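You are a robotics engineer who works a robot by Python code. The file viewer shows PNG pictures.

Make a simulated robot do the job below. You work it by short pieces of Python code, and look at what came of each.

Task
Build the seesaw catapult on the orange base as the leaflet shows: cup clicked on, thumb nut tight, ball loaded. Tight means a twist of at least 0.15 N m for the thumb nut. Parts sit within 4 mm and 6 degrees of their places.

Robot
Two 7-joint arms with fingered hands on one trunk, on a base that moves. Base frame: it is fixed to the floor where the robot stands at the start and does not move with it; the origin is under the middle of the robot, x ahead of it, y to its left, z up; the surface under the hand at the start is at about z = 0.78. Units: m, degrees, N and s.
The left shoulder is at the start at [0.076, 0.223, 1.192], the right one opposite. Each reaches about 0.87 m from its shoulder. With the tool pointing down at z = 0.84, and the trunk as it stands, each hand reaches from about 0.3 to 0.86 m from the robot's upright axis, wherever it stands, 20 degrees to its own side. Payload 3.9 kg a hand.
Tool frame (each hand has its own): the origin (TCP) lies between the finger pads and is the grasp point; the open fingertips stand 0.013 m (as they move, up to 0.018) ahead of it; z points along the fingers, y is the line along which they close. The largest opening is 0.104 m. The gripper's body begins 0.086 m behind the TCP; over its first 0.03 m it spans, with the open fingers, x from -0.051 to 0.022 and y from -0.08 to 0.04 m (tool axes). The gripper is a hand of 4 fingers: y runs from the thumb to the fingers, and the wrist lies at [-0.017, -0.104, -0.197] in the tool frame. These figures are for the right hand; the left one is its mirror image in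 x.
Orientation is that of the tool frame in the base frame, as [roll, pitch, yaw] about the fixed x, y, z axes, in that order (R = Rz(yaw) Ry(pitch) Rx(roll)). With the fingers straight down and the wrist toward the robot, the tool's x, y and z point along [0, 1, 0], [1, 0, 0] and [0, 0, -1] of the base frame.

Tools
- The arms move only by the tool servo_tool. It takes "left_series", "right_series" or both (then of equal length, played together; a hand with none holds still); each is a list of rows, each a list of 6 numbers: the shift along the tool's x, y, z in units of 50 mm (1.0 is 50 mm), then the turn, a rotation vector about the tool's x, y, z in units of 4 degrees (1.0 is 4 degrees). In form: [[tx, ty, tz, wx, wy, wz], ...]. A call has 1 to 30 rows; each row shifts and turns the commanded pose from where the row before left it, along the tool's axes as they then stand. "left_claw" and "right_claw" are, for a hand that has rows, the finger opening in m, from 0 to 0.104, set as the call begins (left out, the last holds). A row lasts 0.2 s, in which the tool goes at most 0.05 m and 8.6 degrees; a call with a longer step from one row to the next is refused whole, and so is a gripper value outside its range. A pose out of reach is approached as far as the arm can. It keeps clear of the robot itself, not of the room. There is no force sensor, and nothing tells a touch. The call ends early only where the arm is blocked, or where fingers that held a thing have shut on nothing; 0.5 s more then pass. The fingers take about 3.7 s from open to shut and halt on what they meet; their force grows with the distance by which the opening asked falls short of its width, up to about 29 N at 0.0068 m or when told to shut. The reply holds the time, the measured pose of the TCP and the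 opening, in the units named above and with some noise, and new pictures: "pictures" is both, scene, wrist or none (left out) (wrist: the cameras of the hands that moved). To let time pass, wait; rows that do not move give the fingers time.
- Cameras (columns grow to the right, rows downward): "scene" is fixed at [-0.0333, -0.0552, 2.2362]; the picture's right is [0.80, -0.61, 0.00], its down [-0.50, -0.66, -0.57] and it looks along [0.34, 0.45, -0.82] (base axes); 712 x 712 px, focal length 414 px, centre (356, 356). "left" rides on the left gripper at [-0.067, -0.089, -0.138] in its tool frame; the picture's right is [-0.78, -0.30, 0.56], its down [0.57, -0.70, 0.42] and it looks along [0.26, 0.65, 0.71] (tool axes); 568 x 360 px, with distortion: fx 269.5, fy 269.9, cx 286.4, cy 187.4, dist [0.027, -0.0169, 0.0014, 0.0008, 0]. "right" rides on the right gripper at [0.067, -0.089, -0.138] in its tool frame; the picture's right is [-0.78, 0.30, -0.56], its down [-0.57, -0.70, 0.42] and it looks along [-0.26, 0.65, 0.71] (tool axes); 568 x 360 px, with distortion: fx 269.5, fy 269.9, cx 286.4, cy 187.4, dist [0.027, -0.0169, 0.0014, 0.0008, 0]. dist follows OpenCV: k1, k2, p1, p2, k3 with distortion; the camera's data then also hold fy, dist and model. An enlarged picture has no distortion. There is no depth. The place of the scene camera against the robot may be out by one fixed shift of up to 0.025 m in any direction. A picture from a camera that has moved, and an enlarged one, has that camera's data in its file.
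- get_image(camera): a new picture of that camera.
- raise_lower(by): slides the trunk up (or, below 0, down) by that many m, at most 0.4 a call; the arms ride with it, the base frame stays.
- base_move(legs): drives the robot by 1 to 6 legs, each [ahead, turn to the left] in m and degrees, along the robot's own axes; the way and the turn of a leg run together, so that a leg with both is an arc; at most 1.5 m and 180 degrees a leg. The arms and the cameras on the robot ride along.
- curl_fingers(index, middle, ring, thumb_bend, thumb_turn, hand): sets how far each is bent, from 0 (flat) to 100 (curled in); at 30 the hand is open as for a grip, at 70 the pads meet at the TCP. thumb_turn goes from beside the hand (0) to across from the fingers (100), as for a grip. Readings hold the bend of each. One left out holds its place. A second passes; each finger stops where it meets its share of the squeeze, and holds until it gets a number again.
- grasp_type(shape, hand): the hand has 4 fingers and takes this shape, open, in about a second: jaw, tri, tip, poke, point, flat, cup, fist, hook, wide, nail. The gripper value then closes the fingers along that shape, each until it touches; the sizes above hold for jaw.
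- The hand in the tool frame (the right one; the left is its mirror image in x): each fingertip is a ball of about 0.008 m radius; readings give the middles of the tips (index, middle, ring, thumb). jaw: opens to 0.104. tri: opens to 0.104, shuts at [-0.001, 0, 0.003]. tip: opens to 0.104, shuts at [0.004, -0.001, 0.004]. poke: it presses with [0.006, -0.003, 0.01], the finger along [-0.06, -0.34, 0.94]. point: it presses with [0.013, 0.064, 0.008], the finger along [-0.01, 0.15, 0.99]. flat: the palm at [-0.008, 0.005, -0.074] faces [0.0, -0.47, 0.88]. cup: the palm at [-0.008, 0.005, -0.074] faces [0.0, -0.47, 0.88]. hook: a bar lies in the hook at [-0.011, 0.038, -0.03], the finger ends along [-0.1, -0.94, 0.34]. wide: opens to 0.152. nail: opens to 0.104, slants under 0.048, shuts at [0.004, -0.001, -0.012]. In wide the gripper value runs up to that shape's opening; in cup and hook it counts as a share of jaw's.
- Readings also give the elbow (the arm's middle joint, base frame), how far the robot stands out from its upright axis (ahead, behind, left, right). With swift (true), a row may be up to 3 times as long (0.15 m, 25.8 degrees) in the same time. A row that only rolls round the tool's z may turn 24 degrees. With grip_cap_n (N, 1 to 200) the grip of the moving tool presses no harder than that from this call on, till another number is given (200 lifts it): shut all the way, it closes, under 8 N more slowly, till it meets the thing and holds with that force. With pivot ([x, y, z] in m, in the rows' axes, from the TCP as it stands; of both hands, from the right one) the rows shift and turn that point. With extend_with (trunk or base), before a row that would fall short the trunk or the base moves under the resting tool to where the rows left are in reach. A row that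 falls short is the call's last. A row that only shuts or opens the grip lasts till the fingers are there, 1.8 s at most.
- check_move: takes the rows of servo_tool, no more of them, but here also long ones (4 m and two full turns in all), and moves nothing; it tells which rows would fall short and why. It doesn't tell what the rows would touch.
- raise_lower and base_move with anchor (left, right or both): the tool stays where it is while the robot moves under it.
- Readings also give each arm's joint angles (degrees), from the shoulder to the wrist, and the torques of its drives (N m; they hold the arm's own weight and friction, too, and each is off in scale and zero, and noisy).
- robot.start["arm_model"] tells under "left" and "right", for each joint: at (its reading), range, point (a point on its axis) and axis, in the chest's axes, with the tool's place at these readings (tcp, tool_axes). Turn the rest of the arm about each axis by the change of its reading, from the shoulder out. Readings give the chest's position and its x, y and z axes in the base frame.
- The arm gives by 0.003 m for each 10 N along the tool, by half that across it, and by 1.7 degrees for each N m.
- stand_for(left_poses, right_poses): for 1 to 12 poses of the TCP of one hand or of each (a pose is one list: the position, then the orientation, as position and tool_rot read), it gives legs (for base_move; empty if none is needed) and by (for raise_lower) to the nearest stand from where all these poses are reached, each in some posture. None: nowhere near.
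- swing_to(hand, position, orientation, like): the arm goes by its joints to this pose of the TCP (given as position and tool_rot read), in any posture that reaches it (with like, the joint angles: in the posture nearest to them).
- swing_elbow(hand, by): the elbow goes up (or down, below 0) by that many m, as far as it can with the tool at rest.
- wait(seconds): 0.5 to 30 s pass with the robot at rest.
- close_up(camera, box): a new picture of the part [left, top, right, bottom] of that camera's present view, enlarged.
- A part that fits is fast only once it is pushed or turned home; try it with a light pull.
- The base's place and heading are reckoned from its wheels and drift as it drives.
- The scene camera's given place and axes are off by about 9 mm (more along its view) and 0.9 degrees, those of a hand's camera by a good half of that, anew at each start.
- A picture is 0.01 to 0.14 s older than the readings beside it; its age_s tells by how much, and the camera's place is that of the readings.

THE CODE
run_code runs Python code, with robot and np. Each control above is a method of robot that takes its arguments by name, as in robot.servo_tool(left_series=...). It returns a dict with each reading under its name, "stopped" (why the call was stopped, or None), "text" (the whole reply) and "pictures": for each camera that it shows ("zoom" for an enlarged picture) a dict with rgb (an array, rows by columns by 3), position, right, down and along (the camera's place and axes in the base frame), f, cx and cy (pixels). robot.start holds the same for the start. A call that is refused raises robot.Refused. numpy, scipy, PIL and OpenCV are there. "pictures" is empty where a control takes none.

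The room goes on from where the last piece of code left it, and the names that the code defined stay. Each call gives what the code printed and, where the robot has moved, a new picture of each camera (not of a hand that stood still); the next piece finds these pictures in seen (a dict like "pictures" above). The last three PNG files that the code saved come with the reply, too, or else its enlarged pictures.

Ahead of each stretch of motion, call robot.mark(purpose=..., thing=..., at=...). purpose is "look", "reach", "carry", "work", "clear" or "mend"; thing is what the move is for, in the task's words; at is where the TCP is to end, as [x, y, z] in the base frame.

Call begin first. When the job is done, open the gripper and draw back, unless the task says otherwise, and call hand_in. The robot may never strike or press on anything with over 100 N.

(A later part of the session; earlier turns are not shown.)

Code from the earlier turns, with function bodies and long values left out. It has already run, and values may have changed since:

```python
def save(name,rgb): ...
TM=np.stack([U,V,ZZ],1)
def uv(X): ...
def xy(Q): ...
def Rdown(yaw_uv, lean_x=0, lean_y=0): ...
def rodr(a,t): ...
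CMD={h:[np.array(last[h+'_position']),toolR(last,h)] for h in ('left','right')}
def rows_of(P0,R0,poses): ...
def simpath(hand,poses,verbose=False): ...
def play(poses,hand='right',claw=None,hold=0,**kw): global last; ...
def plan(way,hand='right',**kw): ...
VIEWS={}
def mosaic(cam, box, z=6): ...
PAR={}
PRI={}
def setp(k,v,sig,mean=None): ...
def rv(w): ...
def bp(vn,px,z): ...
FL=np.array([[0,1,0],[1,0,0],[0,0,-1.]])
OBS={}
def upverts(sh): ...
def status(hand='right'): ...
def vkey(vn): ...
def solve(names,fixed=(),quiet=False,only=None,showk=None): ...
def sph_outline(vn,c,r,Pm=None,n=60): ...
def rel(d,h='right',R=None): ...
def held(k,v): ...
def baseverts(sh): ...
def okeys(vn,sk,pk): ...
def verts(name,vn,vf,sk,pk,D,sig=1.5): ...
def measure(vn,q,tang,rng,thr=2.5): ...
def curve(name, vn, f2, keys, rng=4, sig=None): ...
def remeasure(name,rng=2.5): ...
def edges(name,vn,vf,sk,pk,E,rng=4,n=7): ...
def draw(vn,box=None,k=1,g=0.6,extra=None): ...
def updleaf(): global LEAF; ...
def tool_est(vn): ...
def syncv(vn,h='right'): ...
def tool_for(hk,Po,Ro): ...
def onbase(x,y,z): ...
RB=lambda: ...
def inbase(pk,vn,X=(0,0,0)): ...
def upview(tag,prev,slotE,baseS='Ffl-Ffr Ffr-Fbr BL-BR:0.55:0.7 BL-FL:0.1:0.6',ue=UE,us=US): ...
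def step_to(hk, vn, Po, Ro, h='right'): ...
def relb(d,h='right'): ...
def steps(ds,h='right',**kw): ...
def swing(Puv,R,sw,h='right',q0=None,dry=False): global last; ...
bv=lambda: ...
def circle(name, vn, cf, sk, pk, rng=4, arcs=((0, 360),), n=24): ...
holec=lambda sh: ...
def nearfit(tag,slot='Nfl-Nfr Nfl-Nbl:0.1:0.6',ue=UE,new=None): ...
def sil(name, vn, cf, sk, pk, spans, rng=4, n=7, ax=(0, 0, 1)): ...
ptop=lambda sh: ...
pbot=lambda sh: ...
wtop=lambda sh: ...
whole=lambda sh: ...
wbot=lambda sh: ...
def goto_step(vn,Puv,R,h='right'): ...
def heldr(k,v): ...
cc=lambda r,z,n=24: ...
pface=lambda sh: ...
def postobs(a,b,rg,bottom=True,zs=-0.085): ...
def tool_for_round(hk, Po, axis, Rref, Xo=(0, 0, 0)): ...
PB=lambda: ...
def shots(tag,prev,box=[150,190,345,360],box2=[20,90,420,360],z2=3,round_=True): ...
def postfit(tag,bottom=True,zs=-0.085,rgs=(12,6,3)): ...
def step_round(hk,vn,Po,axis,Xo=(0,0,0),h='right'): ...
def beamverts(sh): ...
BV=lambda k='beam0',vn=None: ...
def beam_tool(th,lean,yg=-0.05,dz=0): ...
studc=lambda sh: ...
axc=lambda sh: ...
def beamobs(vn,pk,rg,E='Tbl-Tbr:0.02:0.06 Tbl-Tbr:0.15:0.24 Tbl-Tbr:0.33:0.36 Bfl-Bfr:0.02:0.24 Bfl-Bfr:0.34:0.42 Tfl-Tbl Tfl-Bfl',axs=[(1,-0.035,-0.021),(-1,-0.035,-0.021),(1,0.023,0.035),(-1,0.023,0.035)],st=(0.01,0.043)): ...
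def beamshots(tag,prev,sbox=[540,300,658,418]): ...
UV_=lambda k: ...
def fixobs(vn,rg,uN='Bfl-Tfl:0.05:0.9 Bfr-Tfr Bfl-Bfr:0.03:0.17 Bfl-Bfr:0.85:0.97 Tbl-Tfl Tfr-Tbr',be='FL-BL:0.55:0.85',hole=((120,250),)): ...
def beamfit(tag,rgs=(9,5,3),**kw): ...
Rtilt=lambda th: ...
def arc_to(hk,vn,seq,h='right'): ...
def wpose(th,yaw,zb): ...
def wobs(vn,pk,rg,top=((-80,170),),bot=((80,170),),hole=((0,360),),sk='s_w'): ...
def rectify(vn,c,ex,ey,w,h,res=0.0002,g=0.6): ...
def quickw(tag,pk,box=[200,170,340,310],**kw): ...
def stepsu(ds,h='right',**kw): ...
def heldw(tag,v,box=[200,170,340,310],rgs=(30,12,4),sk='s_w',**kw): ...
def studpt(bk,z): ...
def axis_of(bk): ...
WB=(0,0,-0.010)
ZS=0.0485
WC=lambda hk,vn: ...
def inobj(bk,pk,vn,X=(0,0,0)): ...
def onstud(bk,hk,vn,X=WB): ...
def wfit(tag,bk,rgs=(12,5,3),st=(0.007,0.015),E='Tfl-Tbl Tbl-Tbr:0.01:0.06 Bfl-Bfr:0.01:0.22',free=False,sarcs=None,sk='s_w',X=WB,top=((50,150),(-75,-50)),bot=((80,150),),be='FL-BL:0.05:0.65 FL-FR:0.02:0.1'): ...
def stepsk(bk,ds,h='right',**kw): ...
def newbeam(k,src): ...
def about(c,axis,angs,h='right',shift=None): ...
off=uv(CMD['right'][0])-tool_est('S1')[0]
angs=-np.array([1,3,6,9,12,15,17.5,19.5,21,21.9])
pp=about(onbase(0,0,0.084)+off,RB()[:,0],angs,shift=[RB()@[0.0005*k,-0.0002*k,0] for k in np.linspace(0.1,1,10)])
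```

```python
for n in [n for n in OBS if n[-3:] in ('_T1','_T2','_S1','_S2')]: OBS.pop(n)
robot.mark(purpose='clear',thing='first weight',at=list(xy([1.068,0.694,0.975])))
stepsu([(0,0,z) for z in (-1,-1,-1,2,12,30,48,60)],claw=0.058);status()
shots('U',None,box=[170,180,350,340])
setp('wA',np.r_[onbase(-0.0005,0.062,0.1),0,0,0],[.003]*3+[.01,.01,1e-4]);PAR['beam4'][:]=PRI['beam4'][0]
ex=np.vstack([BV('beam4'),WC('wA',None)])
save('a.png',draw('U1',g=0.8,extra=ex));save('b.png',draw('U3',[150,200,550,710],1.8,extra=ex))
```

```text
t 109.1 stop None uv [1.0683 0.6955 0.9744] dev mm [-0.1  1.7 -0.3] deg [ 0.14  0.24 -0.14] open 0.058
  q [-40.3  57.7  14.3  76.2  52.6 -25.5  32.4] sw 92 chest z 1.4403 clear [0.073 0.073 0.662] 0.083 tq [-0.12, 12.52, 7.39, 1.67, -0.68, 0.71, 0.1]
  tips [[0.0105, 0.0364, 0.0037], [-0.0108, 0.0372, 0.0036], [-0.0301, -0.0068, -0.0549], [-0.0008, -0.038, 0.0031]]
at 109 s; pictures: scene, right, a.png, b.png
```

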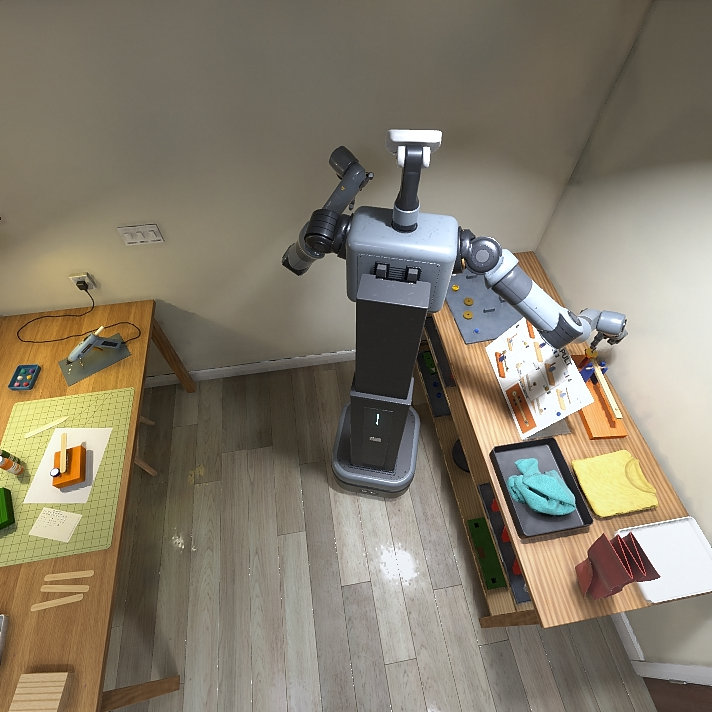

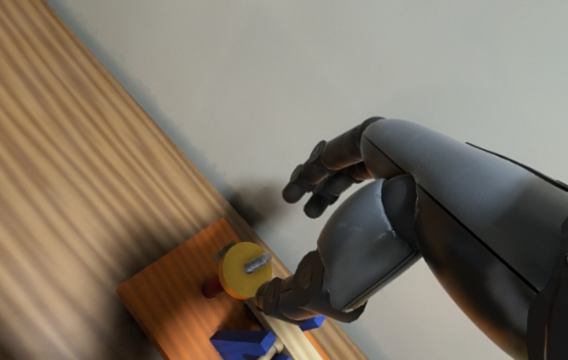

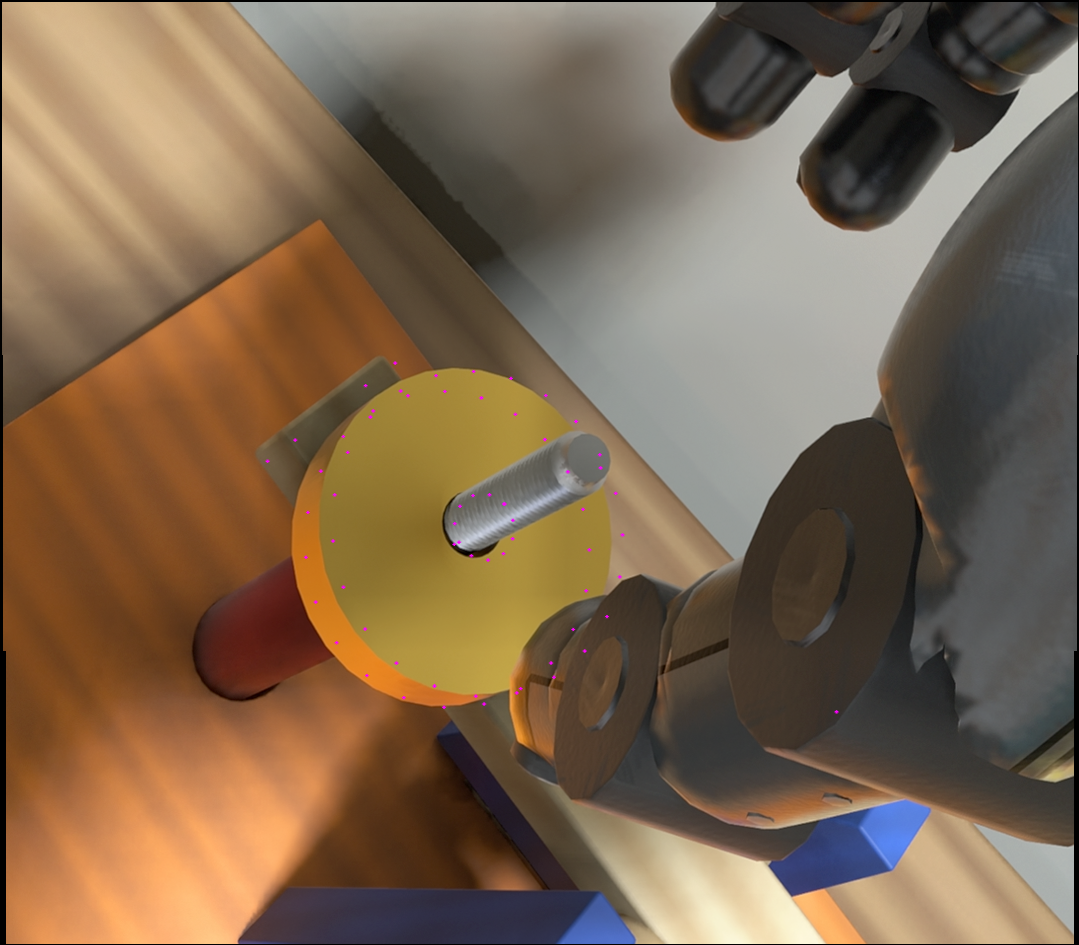

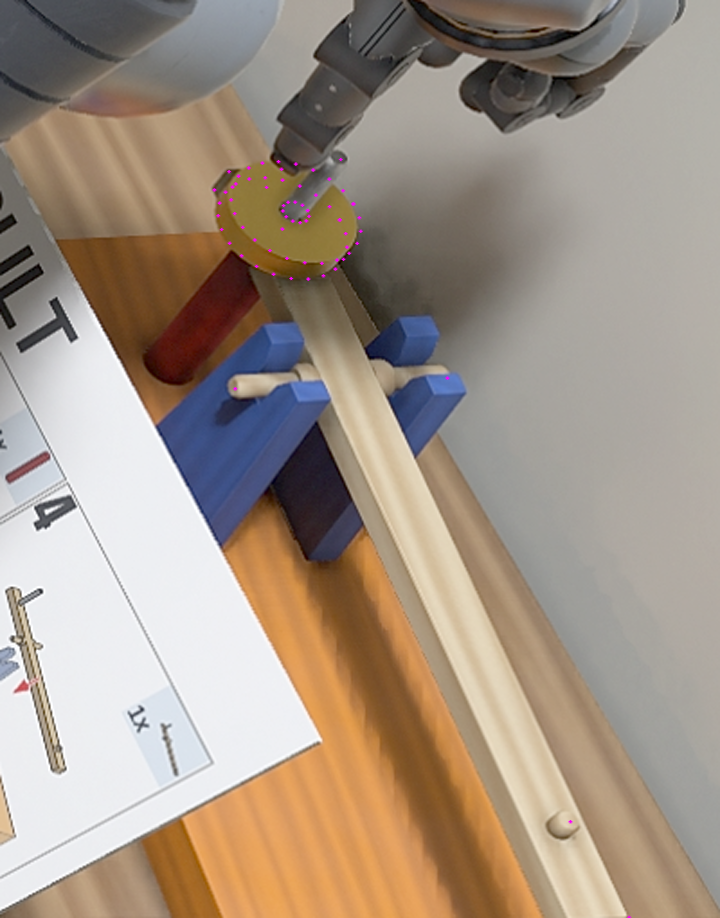

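```python
verts('bm_U1','U1',beamverts,'s_beam','beam4',dict(S=(588,456)));verts('b_U1','U1',baseverts,'s_base','base',dict(BL=(320,219)));solve(['bm_U1','b_U1'],only=['beam4',vkey('U1')],quiet=True)
for rg in (6,3):
    N=beamobs('U1','beam4',rg,E='Bfl-Bbl Bfl-Bfr:0.005:0.025',axs=None,st=(0.02,0.043))+['bm_U1','be_U2','be_U1','bme_U3','bma_U3']
    edges('be_U2','U2',baseverts,'s_base','base','FL-BL:0.05:0.4 FL-FR:0.02:0.25',rg);edges('be_U1','U1',baseverts,'s_base','base','FL-BL:0.5:0.95 BL-BR:0.01:0.1',rg)
    edges('bme_U3','U3',beamverts,'s_beam','beam4','Tbl-Tbr:0.5:0.97 Bfl-Bfr:0.5:0.97',3);sil('bma_U3','U3',axc,'s_beam','beam4',[(1,-0.035,-0.031),(-1,-0.035,-0.031)],2,n=3,ax=(1,0,0))
    solve(N,only=['beam4',vkey('U1')],quiet=rg>3)
print(inbase('beam4',None),inbase('beam4',None,(0,0.0618,0.0485)),inbase('beam4',None,(0,-0.1775,0.0125)))
for k,q in (('w2',(145,277)),('w1',(154,86))):
    setp(k,np.r_[bp('K3',q,0.7918),0,0,0],[.004,.004,.0005,.001,.001,1e-4]);print(k,PAR[k])
for yaw in (5,25,45):
    for k in ('w2','w1'):
        W=PAR[k][:3];pq=plan([((1.05,0.80,1.02),Rdown(18)),((0.97,1.02,1.0),Rdown(yaw)),(W+[0.02,0,0.11],Rdown(yaw)),(W+[0,0,0.004],Rdown(yaw))],blend=0.04);print(yaw,k,end=' ');simpath('right',pq)
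```

```text
beam4 [ 1.0584  0.6306  0.8928 -0.0087  0.005  -0.1112] +- [0.2 0.1 0.3 2.6 3.2 1.9]
  v_r109.1 [ 0.0005 -0.001  -0.0008 -0.0011 -0.0003 -0.0004] +- [0.4 0.4 0.4 1.2 1.1 1.3]
  med res {'bme_U1': 0.44, 'bms_U1': 0.39, 'bm_U1': 1.28, 'be_U2': 0.36, 'be_U1': 0.19, 'bme_U3': 0.06, 'bma_U3': 0.11}
(array([-1.29,  0.54, 84.24]), array([-0.5 ,  0.24, -0.3 ])) (array([ -0.76,  62.76, 132.2 ]), array([-0.5 ,  0.24, -0.3 ])) (array([  -2.15, -176.84,   98.28]), array([-0.5 ,  0.24, -0.3 ]))
w2 [0.7115 1.0423 0.7918 0.     0.     0.    ]
w1 [0.7397 1.1185 0.7918 0.     0.     0.    ]
5 w2 sim: n 19 min clear [0.077 0.076 0.287 0.087] err 0.0001 q [ -5.  21. -33.  72. -24. -65. 111.] sw 30
5 w1 sim: n 19 min clear [0.077 0.076 0.21  0.087] err 0.0002 q [ 10.  18. -34.  56. -18. -62. 110.] sw 30
25 w2 sim: n 19 min clear [0.077 0.076 0.325 0.087] err 0.0001 q [-10.  22. -29.  75. -29. -50.  95.] sw 33
25 w1 sim: n 19 min clear [0.077 0.076 0.249 0.087] err 0.0001 q [  5.  20. -32.  61. -22. -49.  94.] sw 33
45 w2 sim: n 19 min clear [0.077 0.076 0.33  0.087] err 0.0002 q [-14.  20. -22.  77. -26. -34.  70.] sw 33
45 w1 sim: n 19 min clear [0.077 0.076 0.254 0.087] err 0.0002 q [  1.  21. -26.  64. -20. -35.  71.] sw 33
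at 109 s; pictures: none, as the robot has not moved
```

```python
def to_weight(k,tag,name):
    W=PAR[k][:3];Rw=Rdown(25,-0.8);robot.mark(purpose='reach',thing=name,at=list(xy(W+[0,0,0.004])))
    pq=plan([((1.05,0.80,1.02),Rdown(20)),((0.95,1.02,0.99),Rw),(W+[0.015,0,0.09],Rw),(W+[0.001,0.002,0.03],Rw)],blend=0.04);simpath('right',pq)
    r=robot.check_move(right_series=rows_of(*CMD['right'],pq));assert 'every row is in reach' in r['text'],r['text']
    play(pq);status();VIEWS[tag]=mosaic('right',[200,170,340,310])
    for rg in (25,10,3): solve(wobs(tag,k,rg,top=((-30,150),),bot=None if rg>5 else ((80,150),)),only=[k,vkey(tag)],quiet=rg>3)
    print('tcp-obj',np.round(1000*(tool_est(tag)[0]-PAR[k][:3]),1));save('a.png',draw(tag,g=0.8))
to_weight('w2','V1','second weight')
VIEWS['V2']=mosaic('right',[20,60,480,360],2.5);save('b.png',draw('V2',g=0.8))
```

```text
sim: n 18 min clear [0.077 0.076 0.324 0.087] err 0.0001 q [-12.  22. -27.  81. -29. -53.  91.] sw 31
t 113.1 stop None uv [0.7143 1.0438 0.8225] dev mm [ 1.8 -0.5  0.7] deg [-0.05  0.1  -0.01] open 0.0581
  q [-12.2  21.7 -27.   81.2 -28.8 -52.8  90.8] sw 31 chest z 1.4406 clear [0.141 0.427 0.323] 0.178 tq [5.3, 3.09, 1.88, 7.39, -1.06, 0.11, 0.13]
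  tips [[0.0105, 0.0364, 0.0037], [-0.0108, 0.0372, 0.0036], [-0.0301, -0.0068, -0.0549], [-0.0008, -0.038, 0.0031]]
  v_r113.1 [-0.0001  0.0001  0.0003 -0.0001 -0.0002  0.    ] +- [0.7 0.7 0.5 1.5 1.4 1.5]
  w2 [ 0.7132  1.0404  0.7917  0.0001  0.0001 -0.    ] +- [0.8 0.8 0.4 1.  1.  0.1]
  med res {'w2o_V1': 0.19, 'w2i_V1': 0.12, 'w2b_V1': 0.15}
tcp-obj [ 1.1  3.5 31.2]
at 113 s; pictures: scene, right, a.png, b.png
```

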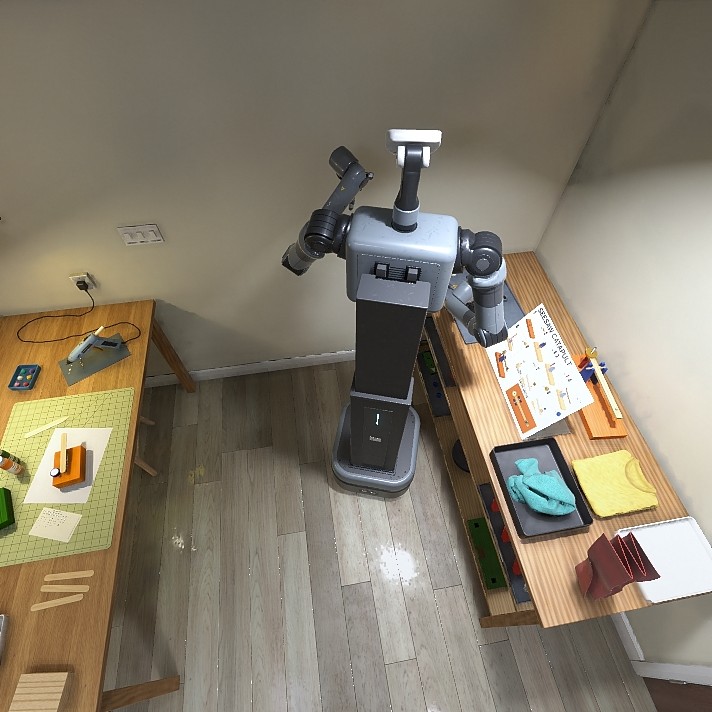

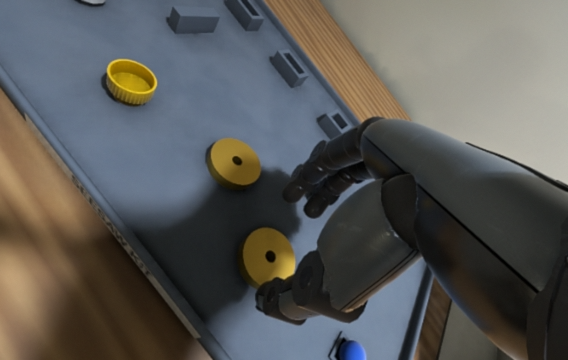

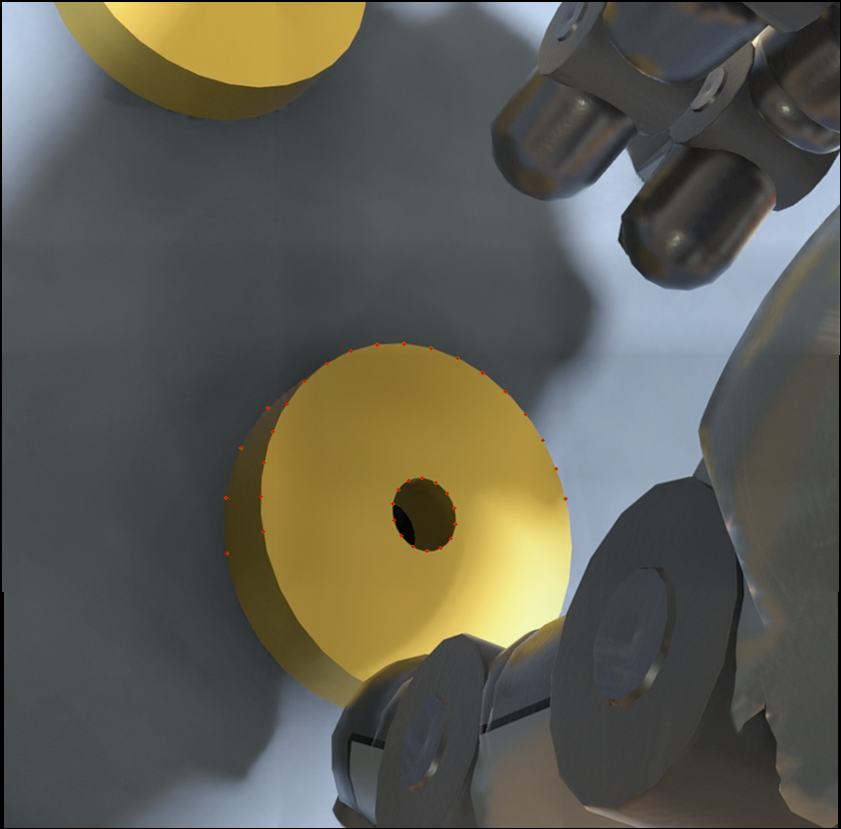

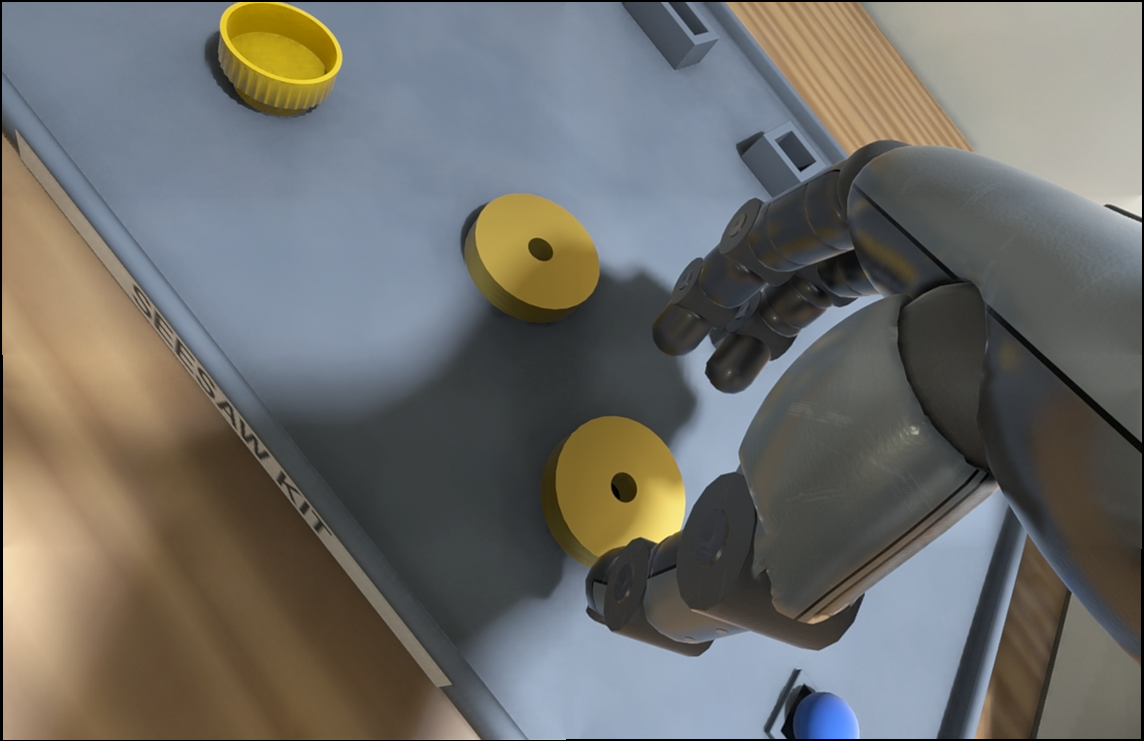

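```python
VIEWS['V4']=mosaic('right',[85,52,179,112]);VIEWS['V5']=mosaic('right',[300,300,394,360]);VIEWS['V6']=mosaic('right',[188,132,282,192])
def pick_weight(k,tag,t2,t3,name):
    Rw=CMD['right'][1];Rh=TM.T@Rw@FL;Pg=PAR[k][:3]+Rh@np.array([0.001,0.0015,0])+[0,0,0.002]
    play(plan([goto_step(tag,Pg,Rw)],vmax=0.014,endv=0.003));status()
    heldw(t2,[-0.001,-0.0015,-0.0045,0,0,0],top=((40,160),))
    if PAR['h_'+t2][2]<-0.0053: stepsu([(0,0,-1.5)])
    play([],claw=0.0,hold=1,grip_cap_n=15)
    robot.mark(purpose='carry',thing=name,at=list(xy(onbase(0,0.062,0.115))))
    stepsu([(0,0,3),(0,0,7),(0,0,14),(1,0,25),(3,0,40)]);status()
    heldw(t3,PAR['h_L1'],top=((50,150),),bot=((80,150),))
pick_weight('w2','V1','W1','X1','second weight')
```

```text
t 114.1 stop None uv [0.7135 1.0439 0.7962] dev mm [1.9 1.2 3.5] deg [0.25 0.35 0.01] open 0.0581
  q [-10.1  20.2 -27.4  73.8 -30.8 -48.6  93.9] sw 30 chest z 1.4417 clear [0.137 0.428 0.324] 0.168 tq [3.02, 2.97, 0.74, 4.23, -0.11, 0.05, 0.03]
  tips [[0.0105, 0.0364, 0.0037], [-0.0108, 0.0372, 0.0036], [-0.0301, -0.0068, -0.0549], [-0.0008, -0.038, 0.0031]]
  h_W1 [-0.0022 -0.0021 -0.0045 -0.004   0.011  -0.    ] +- [ 0.3  0.2  0.4  8.8 10.3  0.1]
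  med res {'h_W1o_W1': 0.05, 'h_W1i_W1': 0.11, 'h_W1b_W1': 0.38}
obj [[0.7125 1.0411 0.7916]]
t 117.9 stop None uv [0.7145 1.0443 0.8347] dev mm [-0.2  1.6  2. ] deg [-0.03  0.12  0.1 ] open 0.0323
  q [-13.2  22.6 -26.7  84.5 -27.5 -54.4  89.3] sw 31 chest z 1.4403 clear [0.142 0.426 0.325] 0.181 tq [5.6, 2.98, 2.17, 7.62, -1.26, -0.01, 0.13]
  tips [[0.0094, 0.0196, 0.0045], [-0.0113, 0.0224, 0.003], [-0.0293, -0.0043, -0.0635], [-0.0009, -0.031, 0.0032]]
  h_X1 [-0.004  -0.0029 -0.0048 -0.0016  0.0106 -0.    ] +- [ 0.3  0.2  0.5 10.  12.9  0.1]
  med res {'h_X1o_X1': 0.09, 'h_X1i_X1': 0.18, 'h_X1b_X1': 0.29}
obj [[0.7121 1.04   0.8298]]
at 118 s; pictures: scene, right, a.png
```

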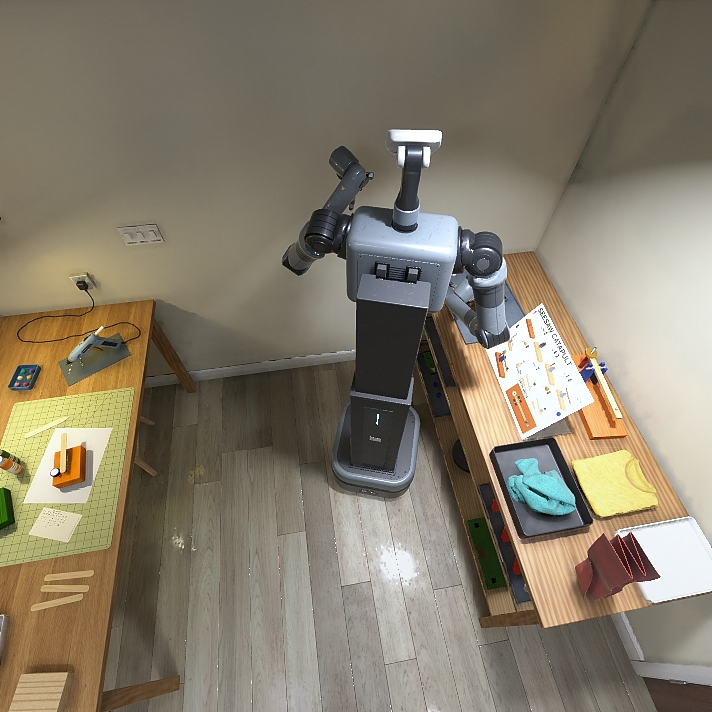

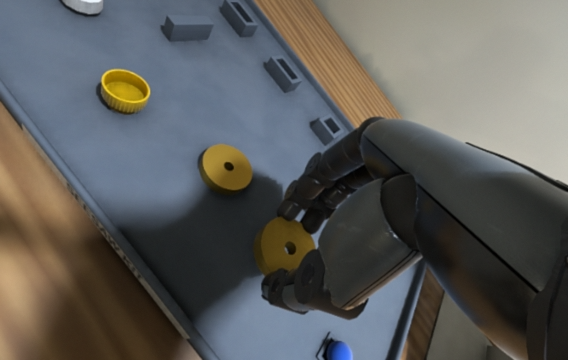

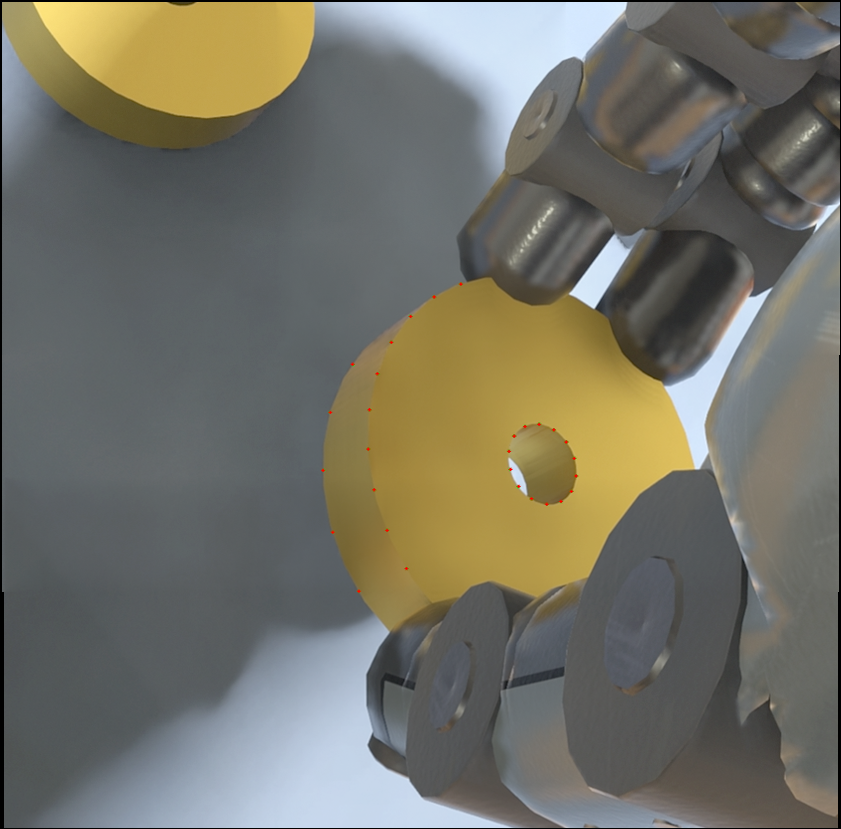

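```python
VIEWS['X4']=mosaic('right',[78,60,172,120]);VIEWS['X5']=mosaic('right',[295,300,389,360]);VIEWS['X6']=mosaic('right',[35,0,129,60])
for rg in (10,3): solve(wobs('U1','wA',rg,top=((0,200),),bot=((110,220),),hole=((100,230),)),only=['wA'],quiet=rg>3)
def to_stud(hk,bk,X=WB,h=0.007,yaw=25):
    tgt=tool_for_round(hk,studpt(bk,ZS+h),axis_of(bk),Rdown(yaw),X);P0=uv(CMD['right'][0])
    pp=plan([(P0+[0.03,0,0.06],CMD['right'][1]),((0.96,1.02,0.99),tgt[1]),(tgt[0]+[-0.005,0.08,0.04],tgt[1]),(tgt[0]+[0,0,0.022],tgt[1]),tgt],blend=0.025,vmax=0.04);simpath('right',pp)
    r=robot.check_move(right_series=rows_of(*CMD['right'],pp));assert 'every row is in reach' in r['text'],r['text']
    play(pp);status()
to_stud('h_X1','beam4')
shots('Y','h_X1',box=[170,180,350,360])
ex=np.vstack([BV('beam4'),WC('wA',None),WC('h_Y1','Y1'),bv()[:4],UV_('upN')])
save('a.png',draw('Y1',g=0.8,extra=ex));save('b.png',draw('Y3',[200,200,450,420],3.2,extra=WC('h_Y1','Y1')))
```

```text
wA [1.0651 0.6919 0.908  0.0005 0.0061 0.    ] +- [0.3 0.1 0.6 8.  6.1 0.1]
  med res {'wAo_U1': 0.17, 'wAi_U1': 0.1, 'wAb_U1': 0.23}
sim: n 19 min clear [0.071 0.073 0.325 0.08 ] err 0.0002 q [-40.  62.   9.  74.  62. -20.  23.] sw 100
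t 122.1 stop None uv [1.0691 0.6966 0.9637] dev mm [ 1.  -0.2  1.1] deg [ 0.07 -0.02 -0.01] open 0.0323
  q [-39.2  61.3   9.6  73.4  62.7 -20.7  20.8] sw 98 chest z 1.4405 clear [0.073 0.071 0.67 ] 0.082 tq [-0.61, 13.19, 8.12, 1.45, -0.85, 0.68, 0.2]
  tips [[0.0094, 0.0196, 0.0045], [-0.0102, 0.0214, 0.0031], [-0.0293, -0.0043, -0.0635], [-0.0009, -0.031, 0.0032]]
at 122 s; pictures: scene, right, a.png, b.png
```

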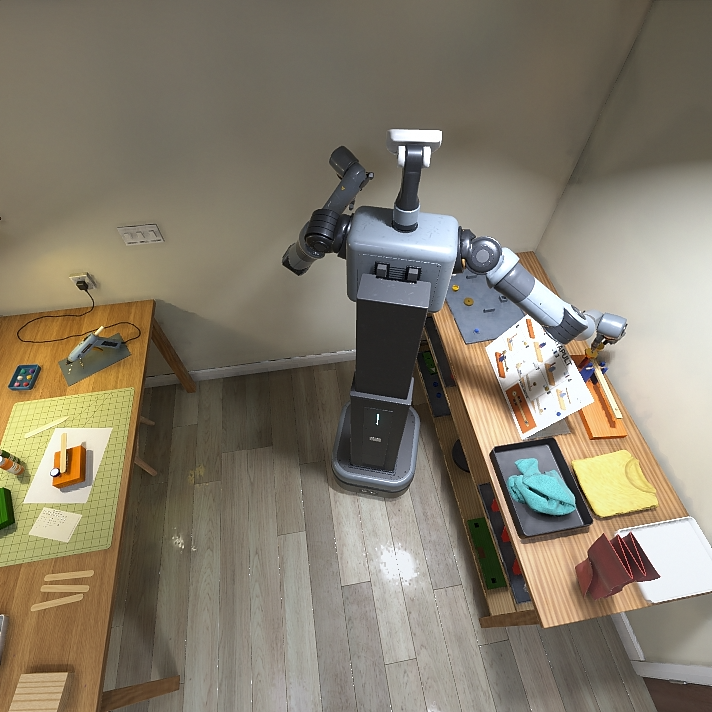

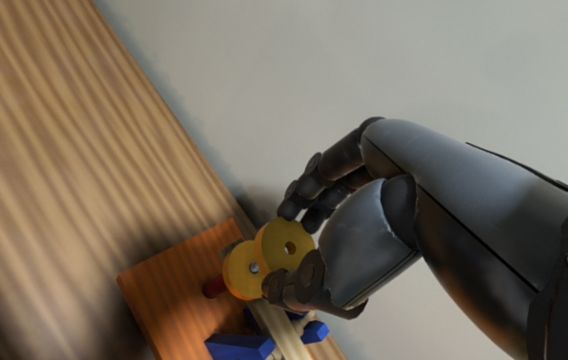

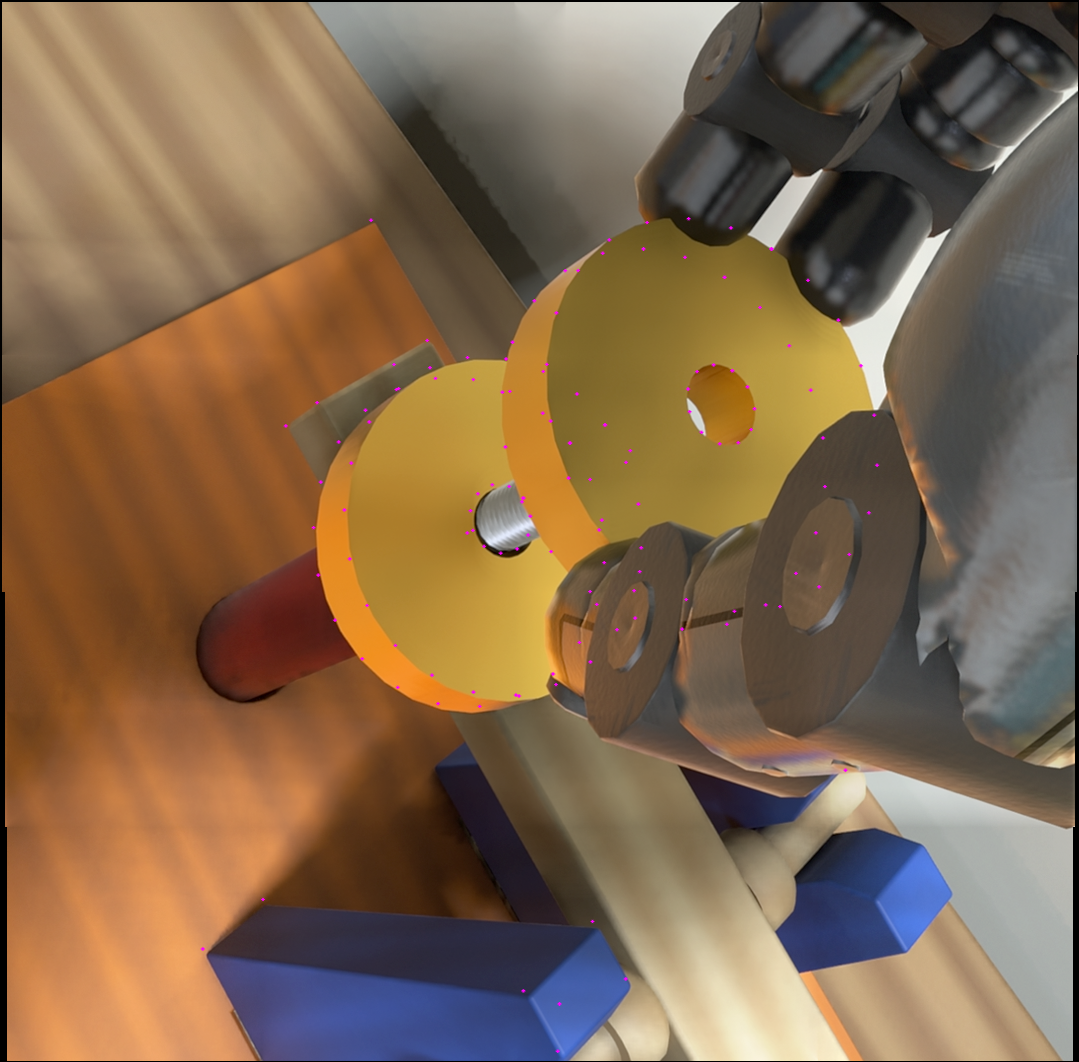

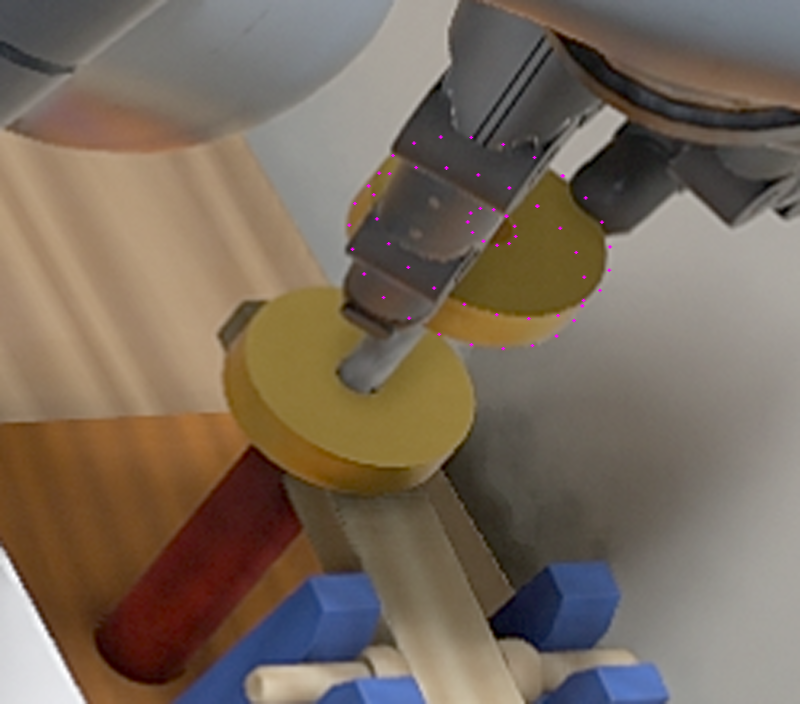

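```python
def wfit2(tag,bk,wk,rgs=(12,5,3),sk='s_w',X=WB,top=((50,150),(-75,-50)),bot=((80,150),),hole=((0,360),),sar=((-140,-70),),free=()):
    a,b,c=tag+'1',tag+'3',tag+'2';hk='h_'+a
    for rg in rgs:
        N=wobs(a,hk,min(rg,8),top=top,bot=bot,sk=sk,hole=hole)+['be_'+c,'uN_'+a]
        edges(N[-2],c,baseverts,'s_base','base','FL-BL:0.05:0.9 FL-FR:0.02:0.25',min(rg,7));edges(N[-1],a,upverts,'s_up','upN','Bfl-Bbl Bbl-Tbl Tbl-Ibl Bfl-Bfr:0.03:0.17',rg)
        if rg<10:
            N+=wobs(a,wk,rg,top=((80,200),),bot=((120,220),),hole=None)
            if sar:
                N+=['wsb_'+b,'wst_'+b,'wsa_'+b];circle(N[-3],b,wbot,sk,hk,2.5,arcs=sar,n=48);circle(N[-2],b,wtop,sk,hk,2.5,arcs=((-140,-40),),n=48);circle(N[-1],b,wbot,'s_w',wk,2,arcs=((150,280),),n=48)
        solve(N,only=[hk,vkey(a)]+(list(free) if rg<10 else []),quiet=rg>3)
    q=onstud(bk,hk,a,X);save('a.png',draw(a,[200,100,1000,750],g=0.8));save('b.png',draw(b,[200,200,450,420],3.2));return q
wfit2('Y','beam4','wA',free=['wA'])
sil('bms_Y1','Y1',studc,'s_beam','beam4',[(1,0.0165,0.0195),(-1,0.0165,0.0195)],3,n=4);sil('bms_Y3','Y3',studc,'s_beam','beam4',[(1,0.018,0.026),(-1,0.018,0.026)],2,n=4)
solve(list(OBS),showk=['beam4','wA']);q=onstud('beam4','h_Y1','Y1');print(inobj('beam4','wA',None))
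```

```text
h_Y1 [-0.0043 -0.0027 -0.0044  0.0016  0.0166 -0.    ] +- [0.2 0.1 0.3 7.4 9.5 0.1]
  v_r122.1 [-0.0001  0.0007 -0.001  -0.     -0.0015  0.0004] +- [0.3 0.3 0.2 1.  0.9 1.2]
  wA [ 1.0647  0.692   0.9086  0.0011  0.0025 -0.    ] +- [0.2 0.1 0.3 8.4 7.1 0.1]
  med res {'h_Y1b_Y1': 0.54, 'be_Y2': 0.23, 'uN_Y1': 0.22, 'wAo_Y1': 0.16, 'wAb_Y1': 0.16, 'wsb_Y3': 0.21, 'wst_Y3': 0.05, 'wsa_Y3': 0.1}
underside rel. stud tip mm [0.74 0.61 7.75] tilt [0.36 0.07]
  beam4 [ 1.0584  0.6305  0.8928 -0.0085  0.0034 -0.1107] +- [0.4 0.3 0.3 3.1 3.1 2.2]
  wA [1.0648 0.6918 0.9084 0.0014 0.006  0.    ] +- [0.4 0.3 0.4 7.  5.1 0.1]
  med res {'k_0': 4.16, 'k_1': 4.69, 'k_2': 2.23, 'k_3': 2.03, 'p_w3_d2': 3.72, 'uN_Y1': 0.17, 'wAo_Y1': 0.16, 'wAb_Y1': 0.29, 'wsb_Y3': 0.2, 'wst_Y3': 0.05, 'wsa_Y3': 0.1, 'bms_Y1': 0.8, 'bms_Y3': 0.21}
underside rel. stud tip mm [0.99 0.53 7.72] tilt [0.35 0.07]
(array([-0.0004,  0.0615,  0.0162]), array([ 0.1827, -0.5388]))
at 122 s; pictures: a.png, b.png
```

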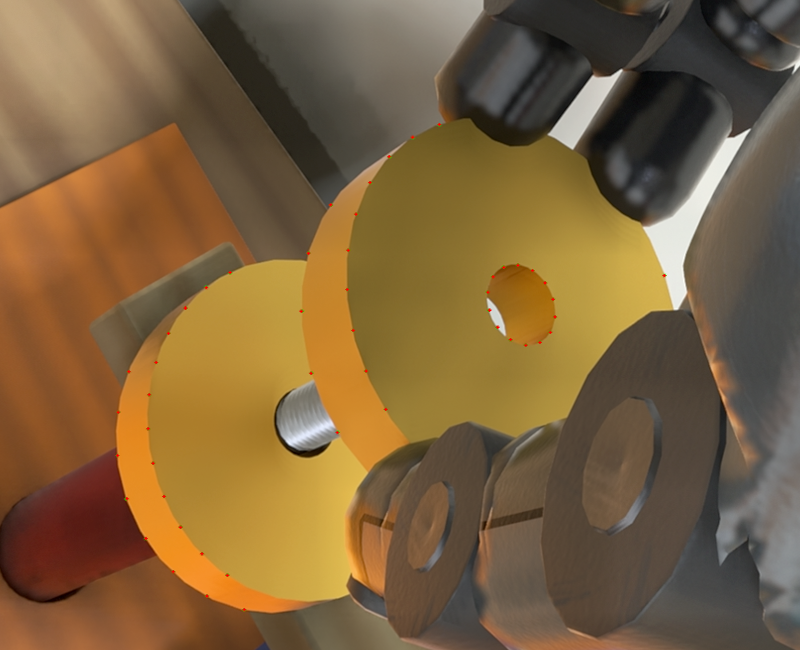

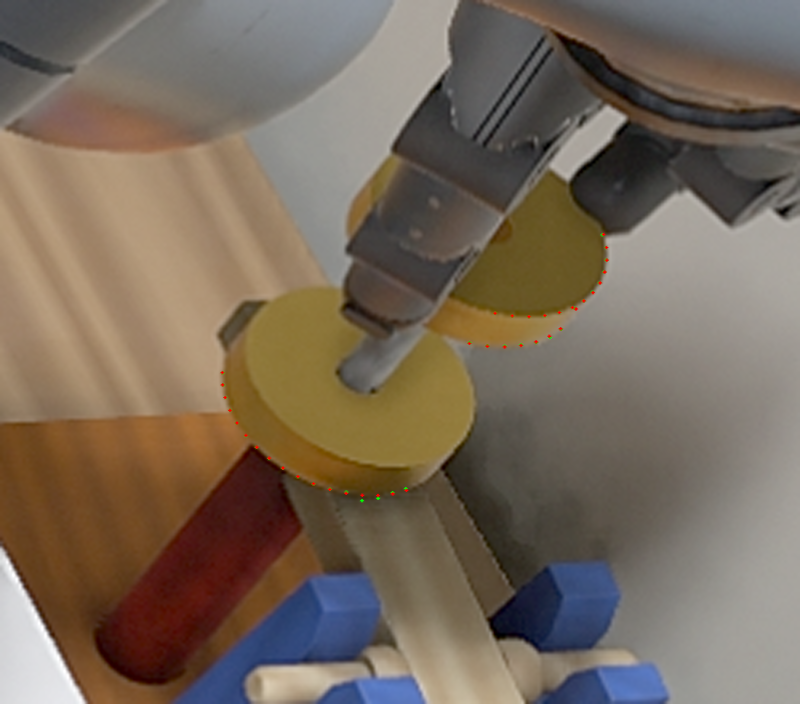

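```python
cnt=[0]
def newtag():
    cnt[0]+=1;return 'n%d_'%cnt[0]
def thread(q,bk,wk,prev,zend):
    stepsk(bk,[(-q[0],-q[1],-(q[2]-1.5)*k) for k in (0.5,1)])
    t=newtag();shots(t,prev,box=[170,180,350,360]);q=wfit2(t,bk,wk);prev='h_'+t+'1'
    if np.hypot(q[0],q[1])>1.3: return t,q
    stepsk(bk,[(-0.7*q[0],-0.7*q[1],-z) for z in np.linspace(0,q[2]+3,4)[1:]])
    t=newtag();shots(t,prev,box=[170,180,350,360]);q=wfit2(t,bk,wk);prev='h_'+t+'1';status()
    if q[2]>-1.8: return t,q
    dz=q[2]-zend;stepsk(bk,[(-0.7*q[0],-0.7*q[1],-dz*k) for k in (0.2,0.5,0.8,0.95,1)]);status()
    t=newtag();shots(t,prev,box=[170,180,350,360]);q=wfit2(t,bk,wk,sar=None);return t,q
tg,q=thread(q,'beam4','wA','h_Y1',-32)
```

```text
h_n1_1 [-0.0046 -0.0028 -0.004   0.0014  0.0158 -0.    ] +- [0.2 0.1 0.3 7.4 9.3 0.1]
  v_r122.7 [-0.      0.001   0.0008  0.     -0.0014 -0.0006] +- [0.3 0.2 0.2 0.8 0.9 1.1]
  med res {'h_n1_1b_n1_1': 0.51, 'be_n1_2': 0.11, 'uN_n1_1': 0.26, 'wAo_n1_1': 0.14, 'wAb_n1_1': 0.22, 'wsb_n1_3': 0.18, 'wst_n1_3': 0.09, 'wsa_n1_3': 0.09}
underside rel. stud tip mm [-1.07  0.09  1.63] tilt [0.52 0.09]
  h_n2_1 [-0.0044 -0.0029 -0.0043  0.0015  0.0135 -0.    ] +- [0.2 0.1 0.3 7.2 9.3 0.1]
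  v_r123.6 [-0.0007  0.0002 -0.     -0.0006  0.0001 -0.0006] +- [0.3 0.2 0.2 0.8 0.9 1.1]
  med res {'h_n2_1b_n2_1': 0.27, 'be_n2_2': 0.12, 'uN_n2_1': 0.23, 'wAo_n2_1': 0.16, 'wAb_n2_1': 0.25, 'wsb_n2_3': 0.13, 'wst_n2_3': 0.02, 'wsa_n2_3': 0.08}
underside rel. stud tip mm [-0.43  0.28 -2.73] tilt [ 0.33 -0.  ]
t 123.6 stop None uv [1.0687 0.6971 0.9523] dev mm [0.9 0.9 0.7] deg [ 0.01 -0.01 -0.04] open 0.0323
  q [-37.4  60.5   8.2  71.6  62.6 -20.   19.9] sw 98 chest z 1.4404 clear [0.065 0.071 0.67 ] 0.073 tq [-0.02, 13.63, 7.61, 1.2, -0.83, 0.85, 0.19]
  tips [[0.0094, 0.0196, 0.0045], [-0.0109, 0.0214, 0.0032], [-0.0293, -0.0043, -0.0635], [-0.0009, -0.031, 0.0032]]
t 124.9 stop None uv [1.0691 0.6962 0.9234] dev mm [1.2 0.5 1. ] deg [-0.   -0.07 -0.03] open 0.0323
  q [-32.   58.8   4.   65.6  65.1 -17.9  15.4] sw 97 chest z 1.4404 clear [0.046 0.072 0.671] 0.054 tq [0.02, 14.05, 7.21, 1.43, -0.83, 0.9, 0.24]
  tips [[0.0094, 0.0196, 0.0045], [-0.0109, 0.0214, 0.0032], [-0.0293, -0.0043, -0.0635], [-0.0009, -0.031, 0.0032]]
  h_n3_1 [-0.0042 -0.0031 -0.0048 -0.0019  0.0108 -0.    ] +- [ 0.3  0.2  0.6  9.9 13.3  0.1]
  v_r124.9 [-0.0008  0.0002 -0.0001 -0.0001  0.0006 -0.    ] +- [0.3 0.2 0.2 0.8 0.9 1.1]
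  med res {'h_n3_1o_n3_1': 0.09, 'h_n3_1i_n3_1': 0.3, 'h_n3_1b_n3_1': 0.32, 'be_n3_2': 0.35, 'uN_n3_1': 0.21, 'wAo_n3_1': 0.22, 'wAb_n3_1': 0.35}
underside rel. stud tip mm [  0.4   -0.22 -32.17] tilt [0.09 0.11]
at 125 s; pictures: scene, right, a.png, b.png
```

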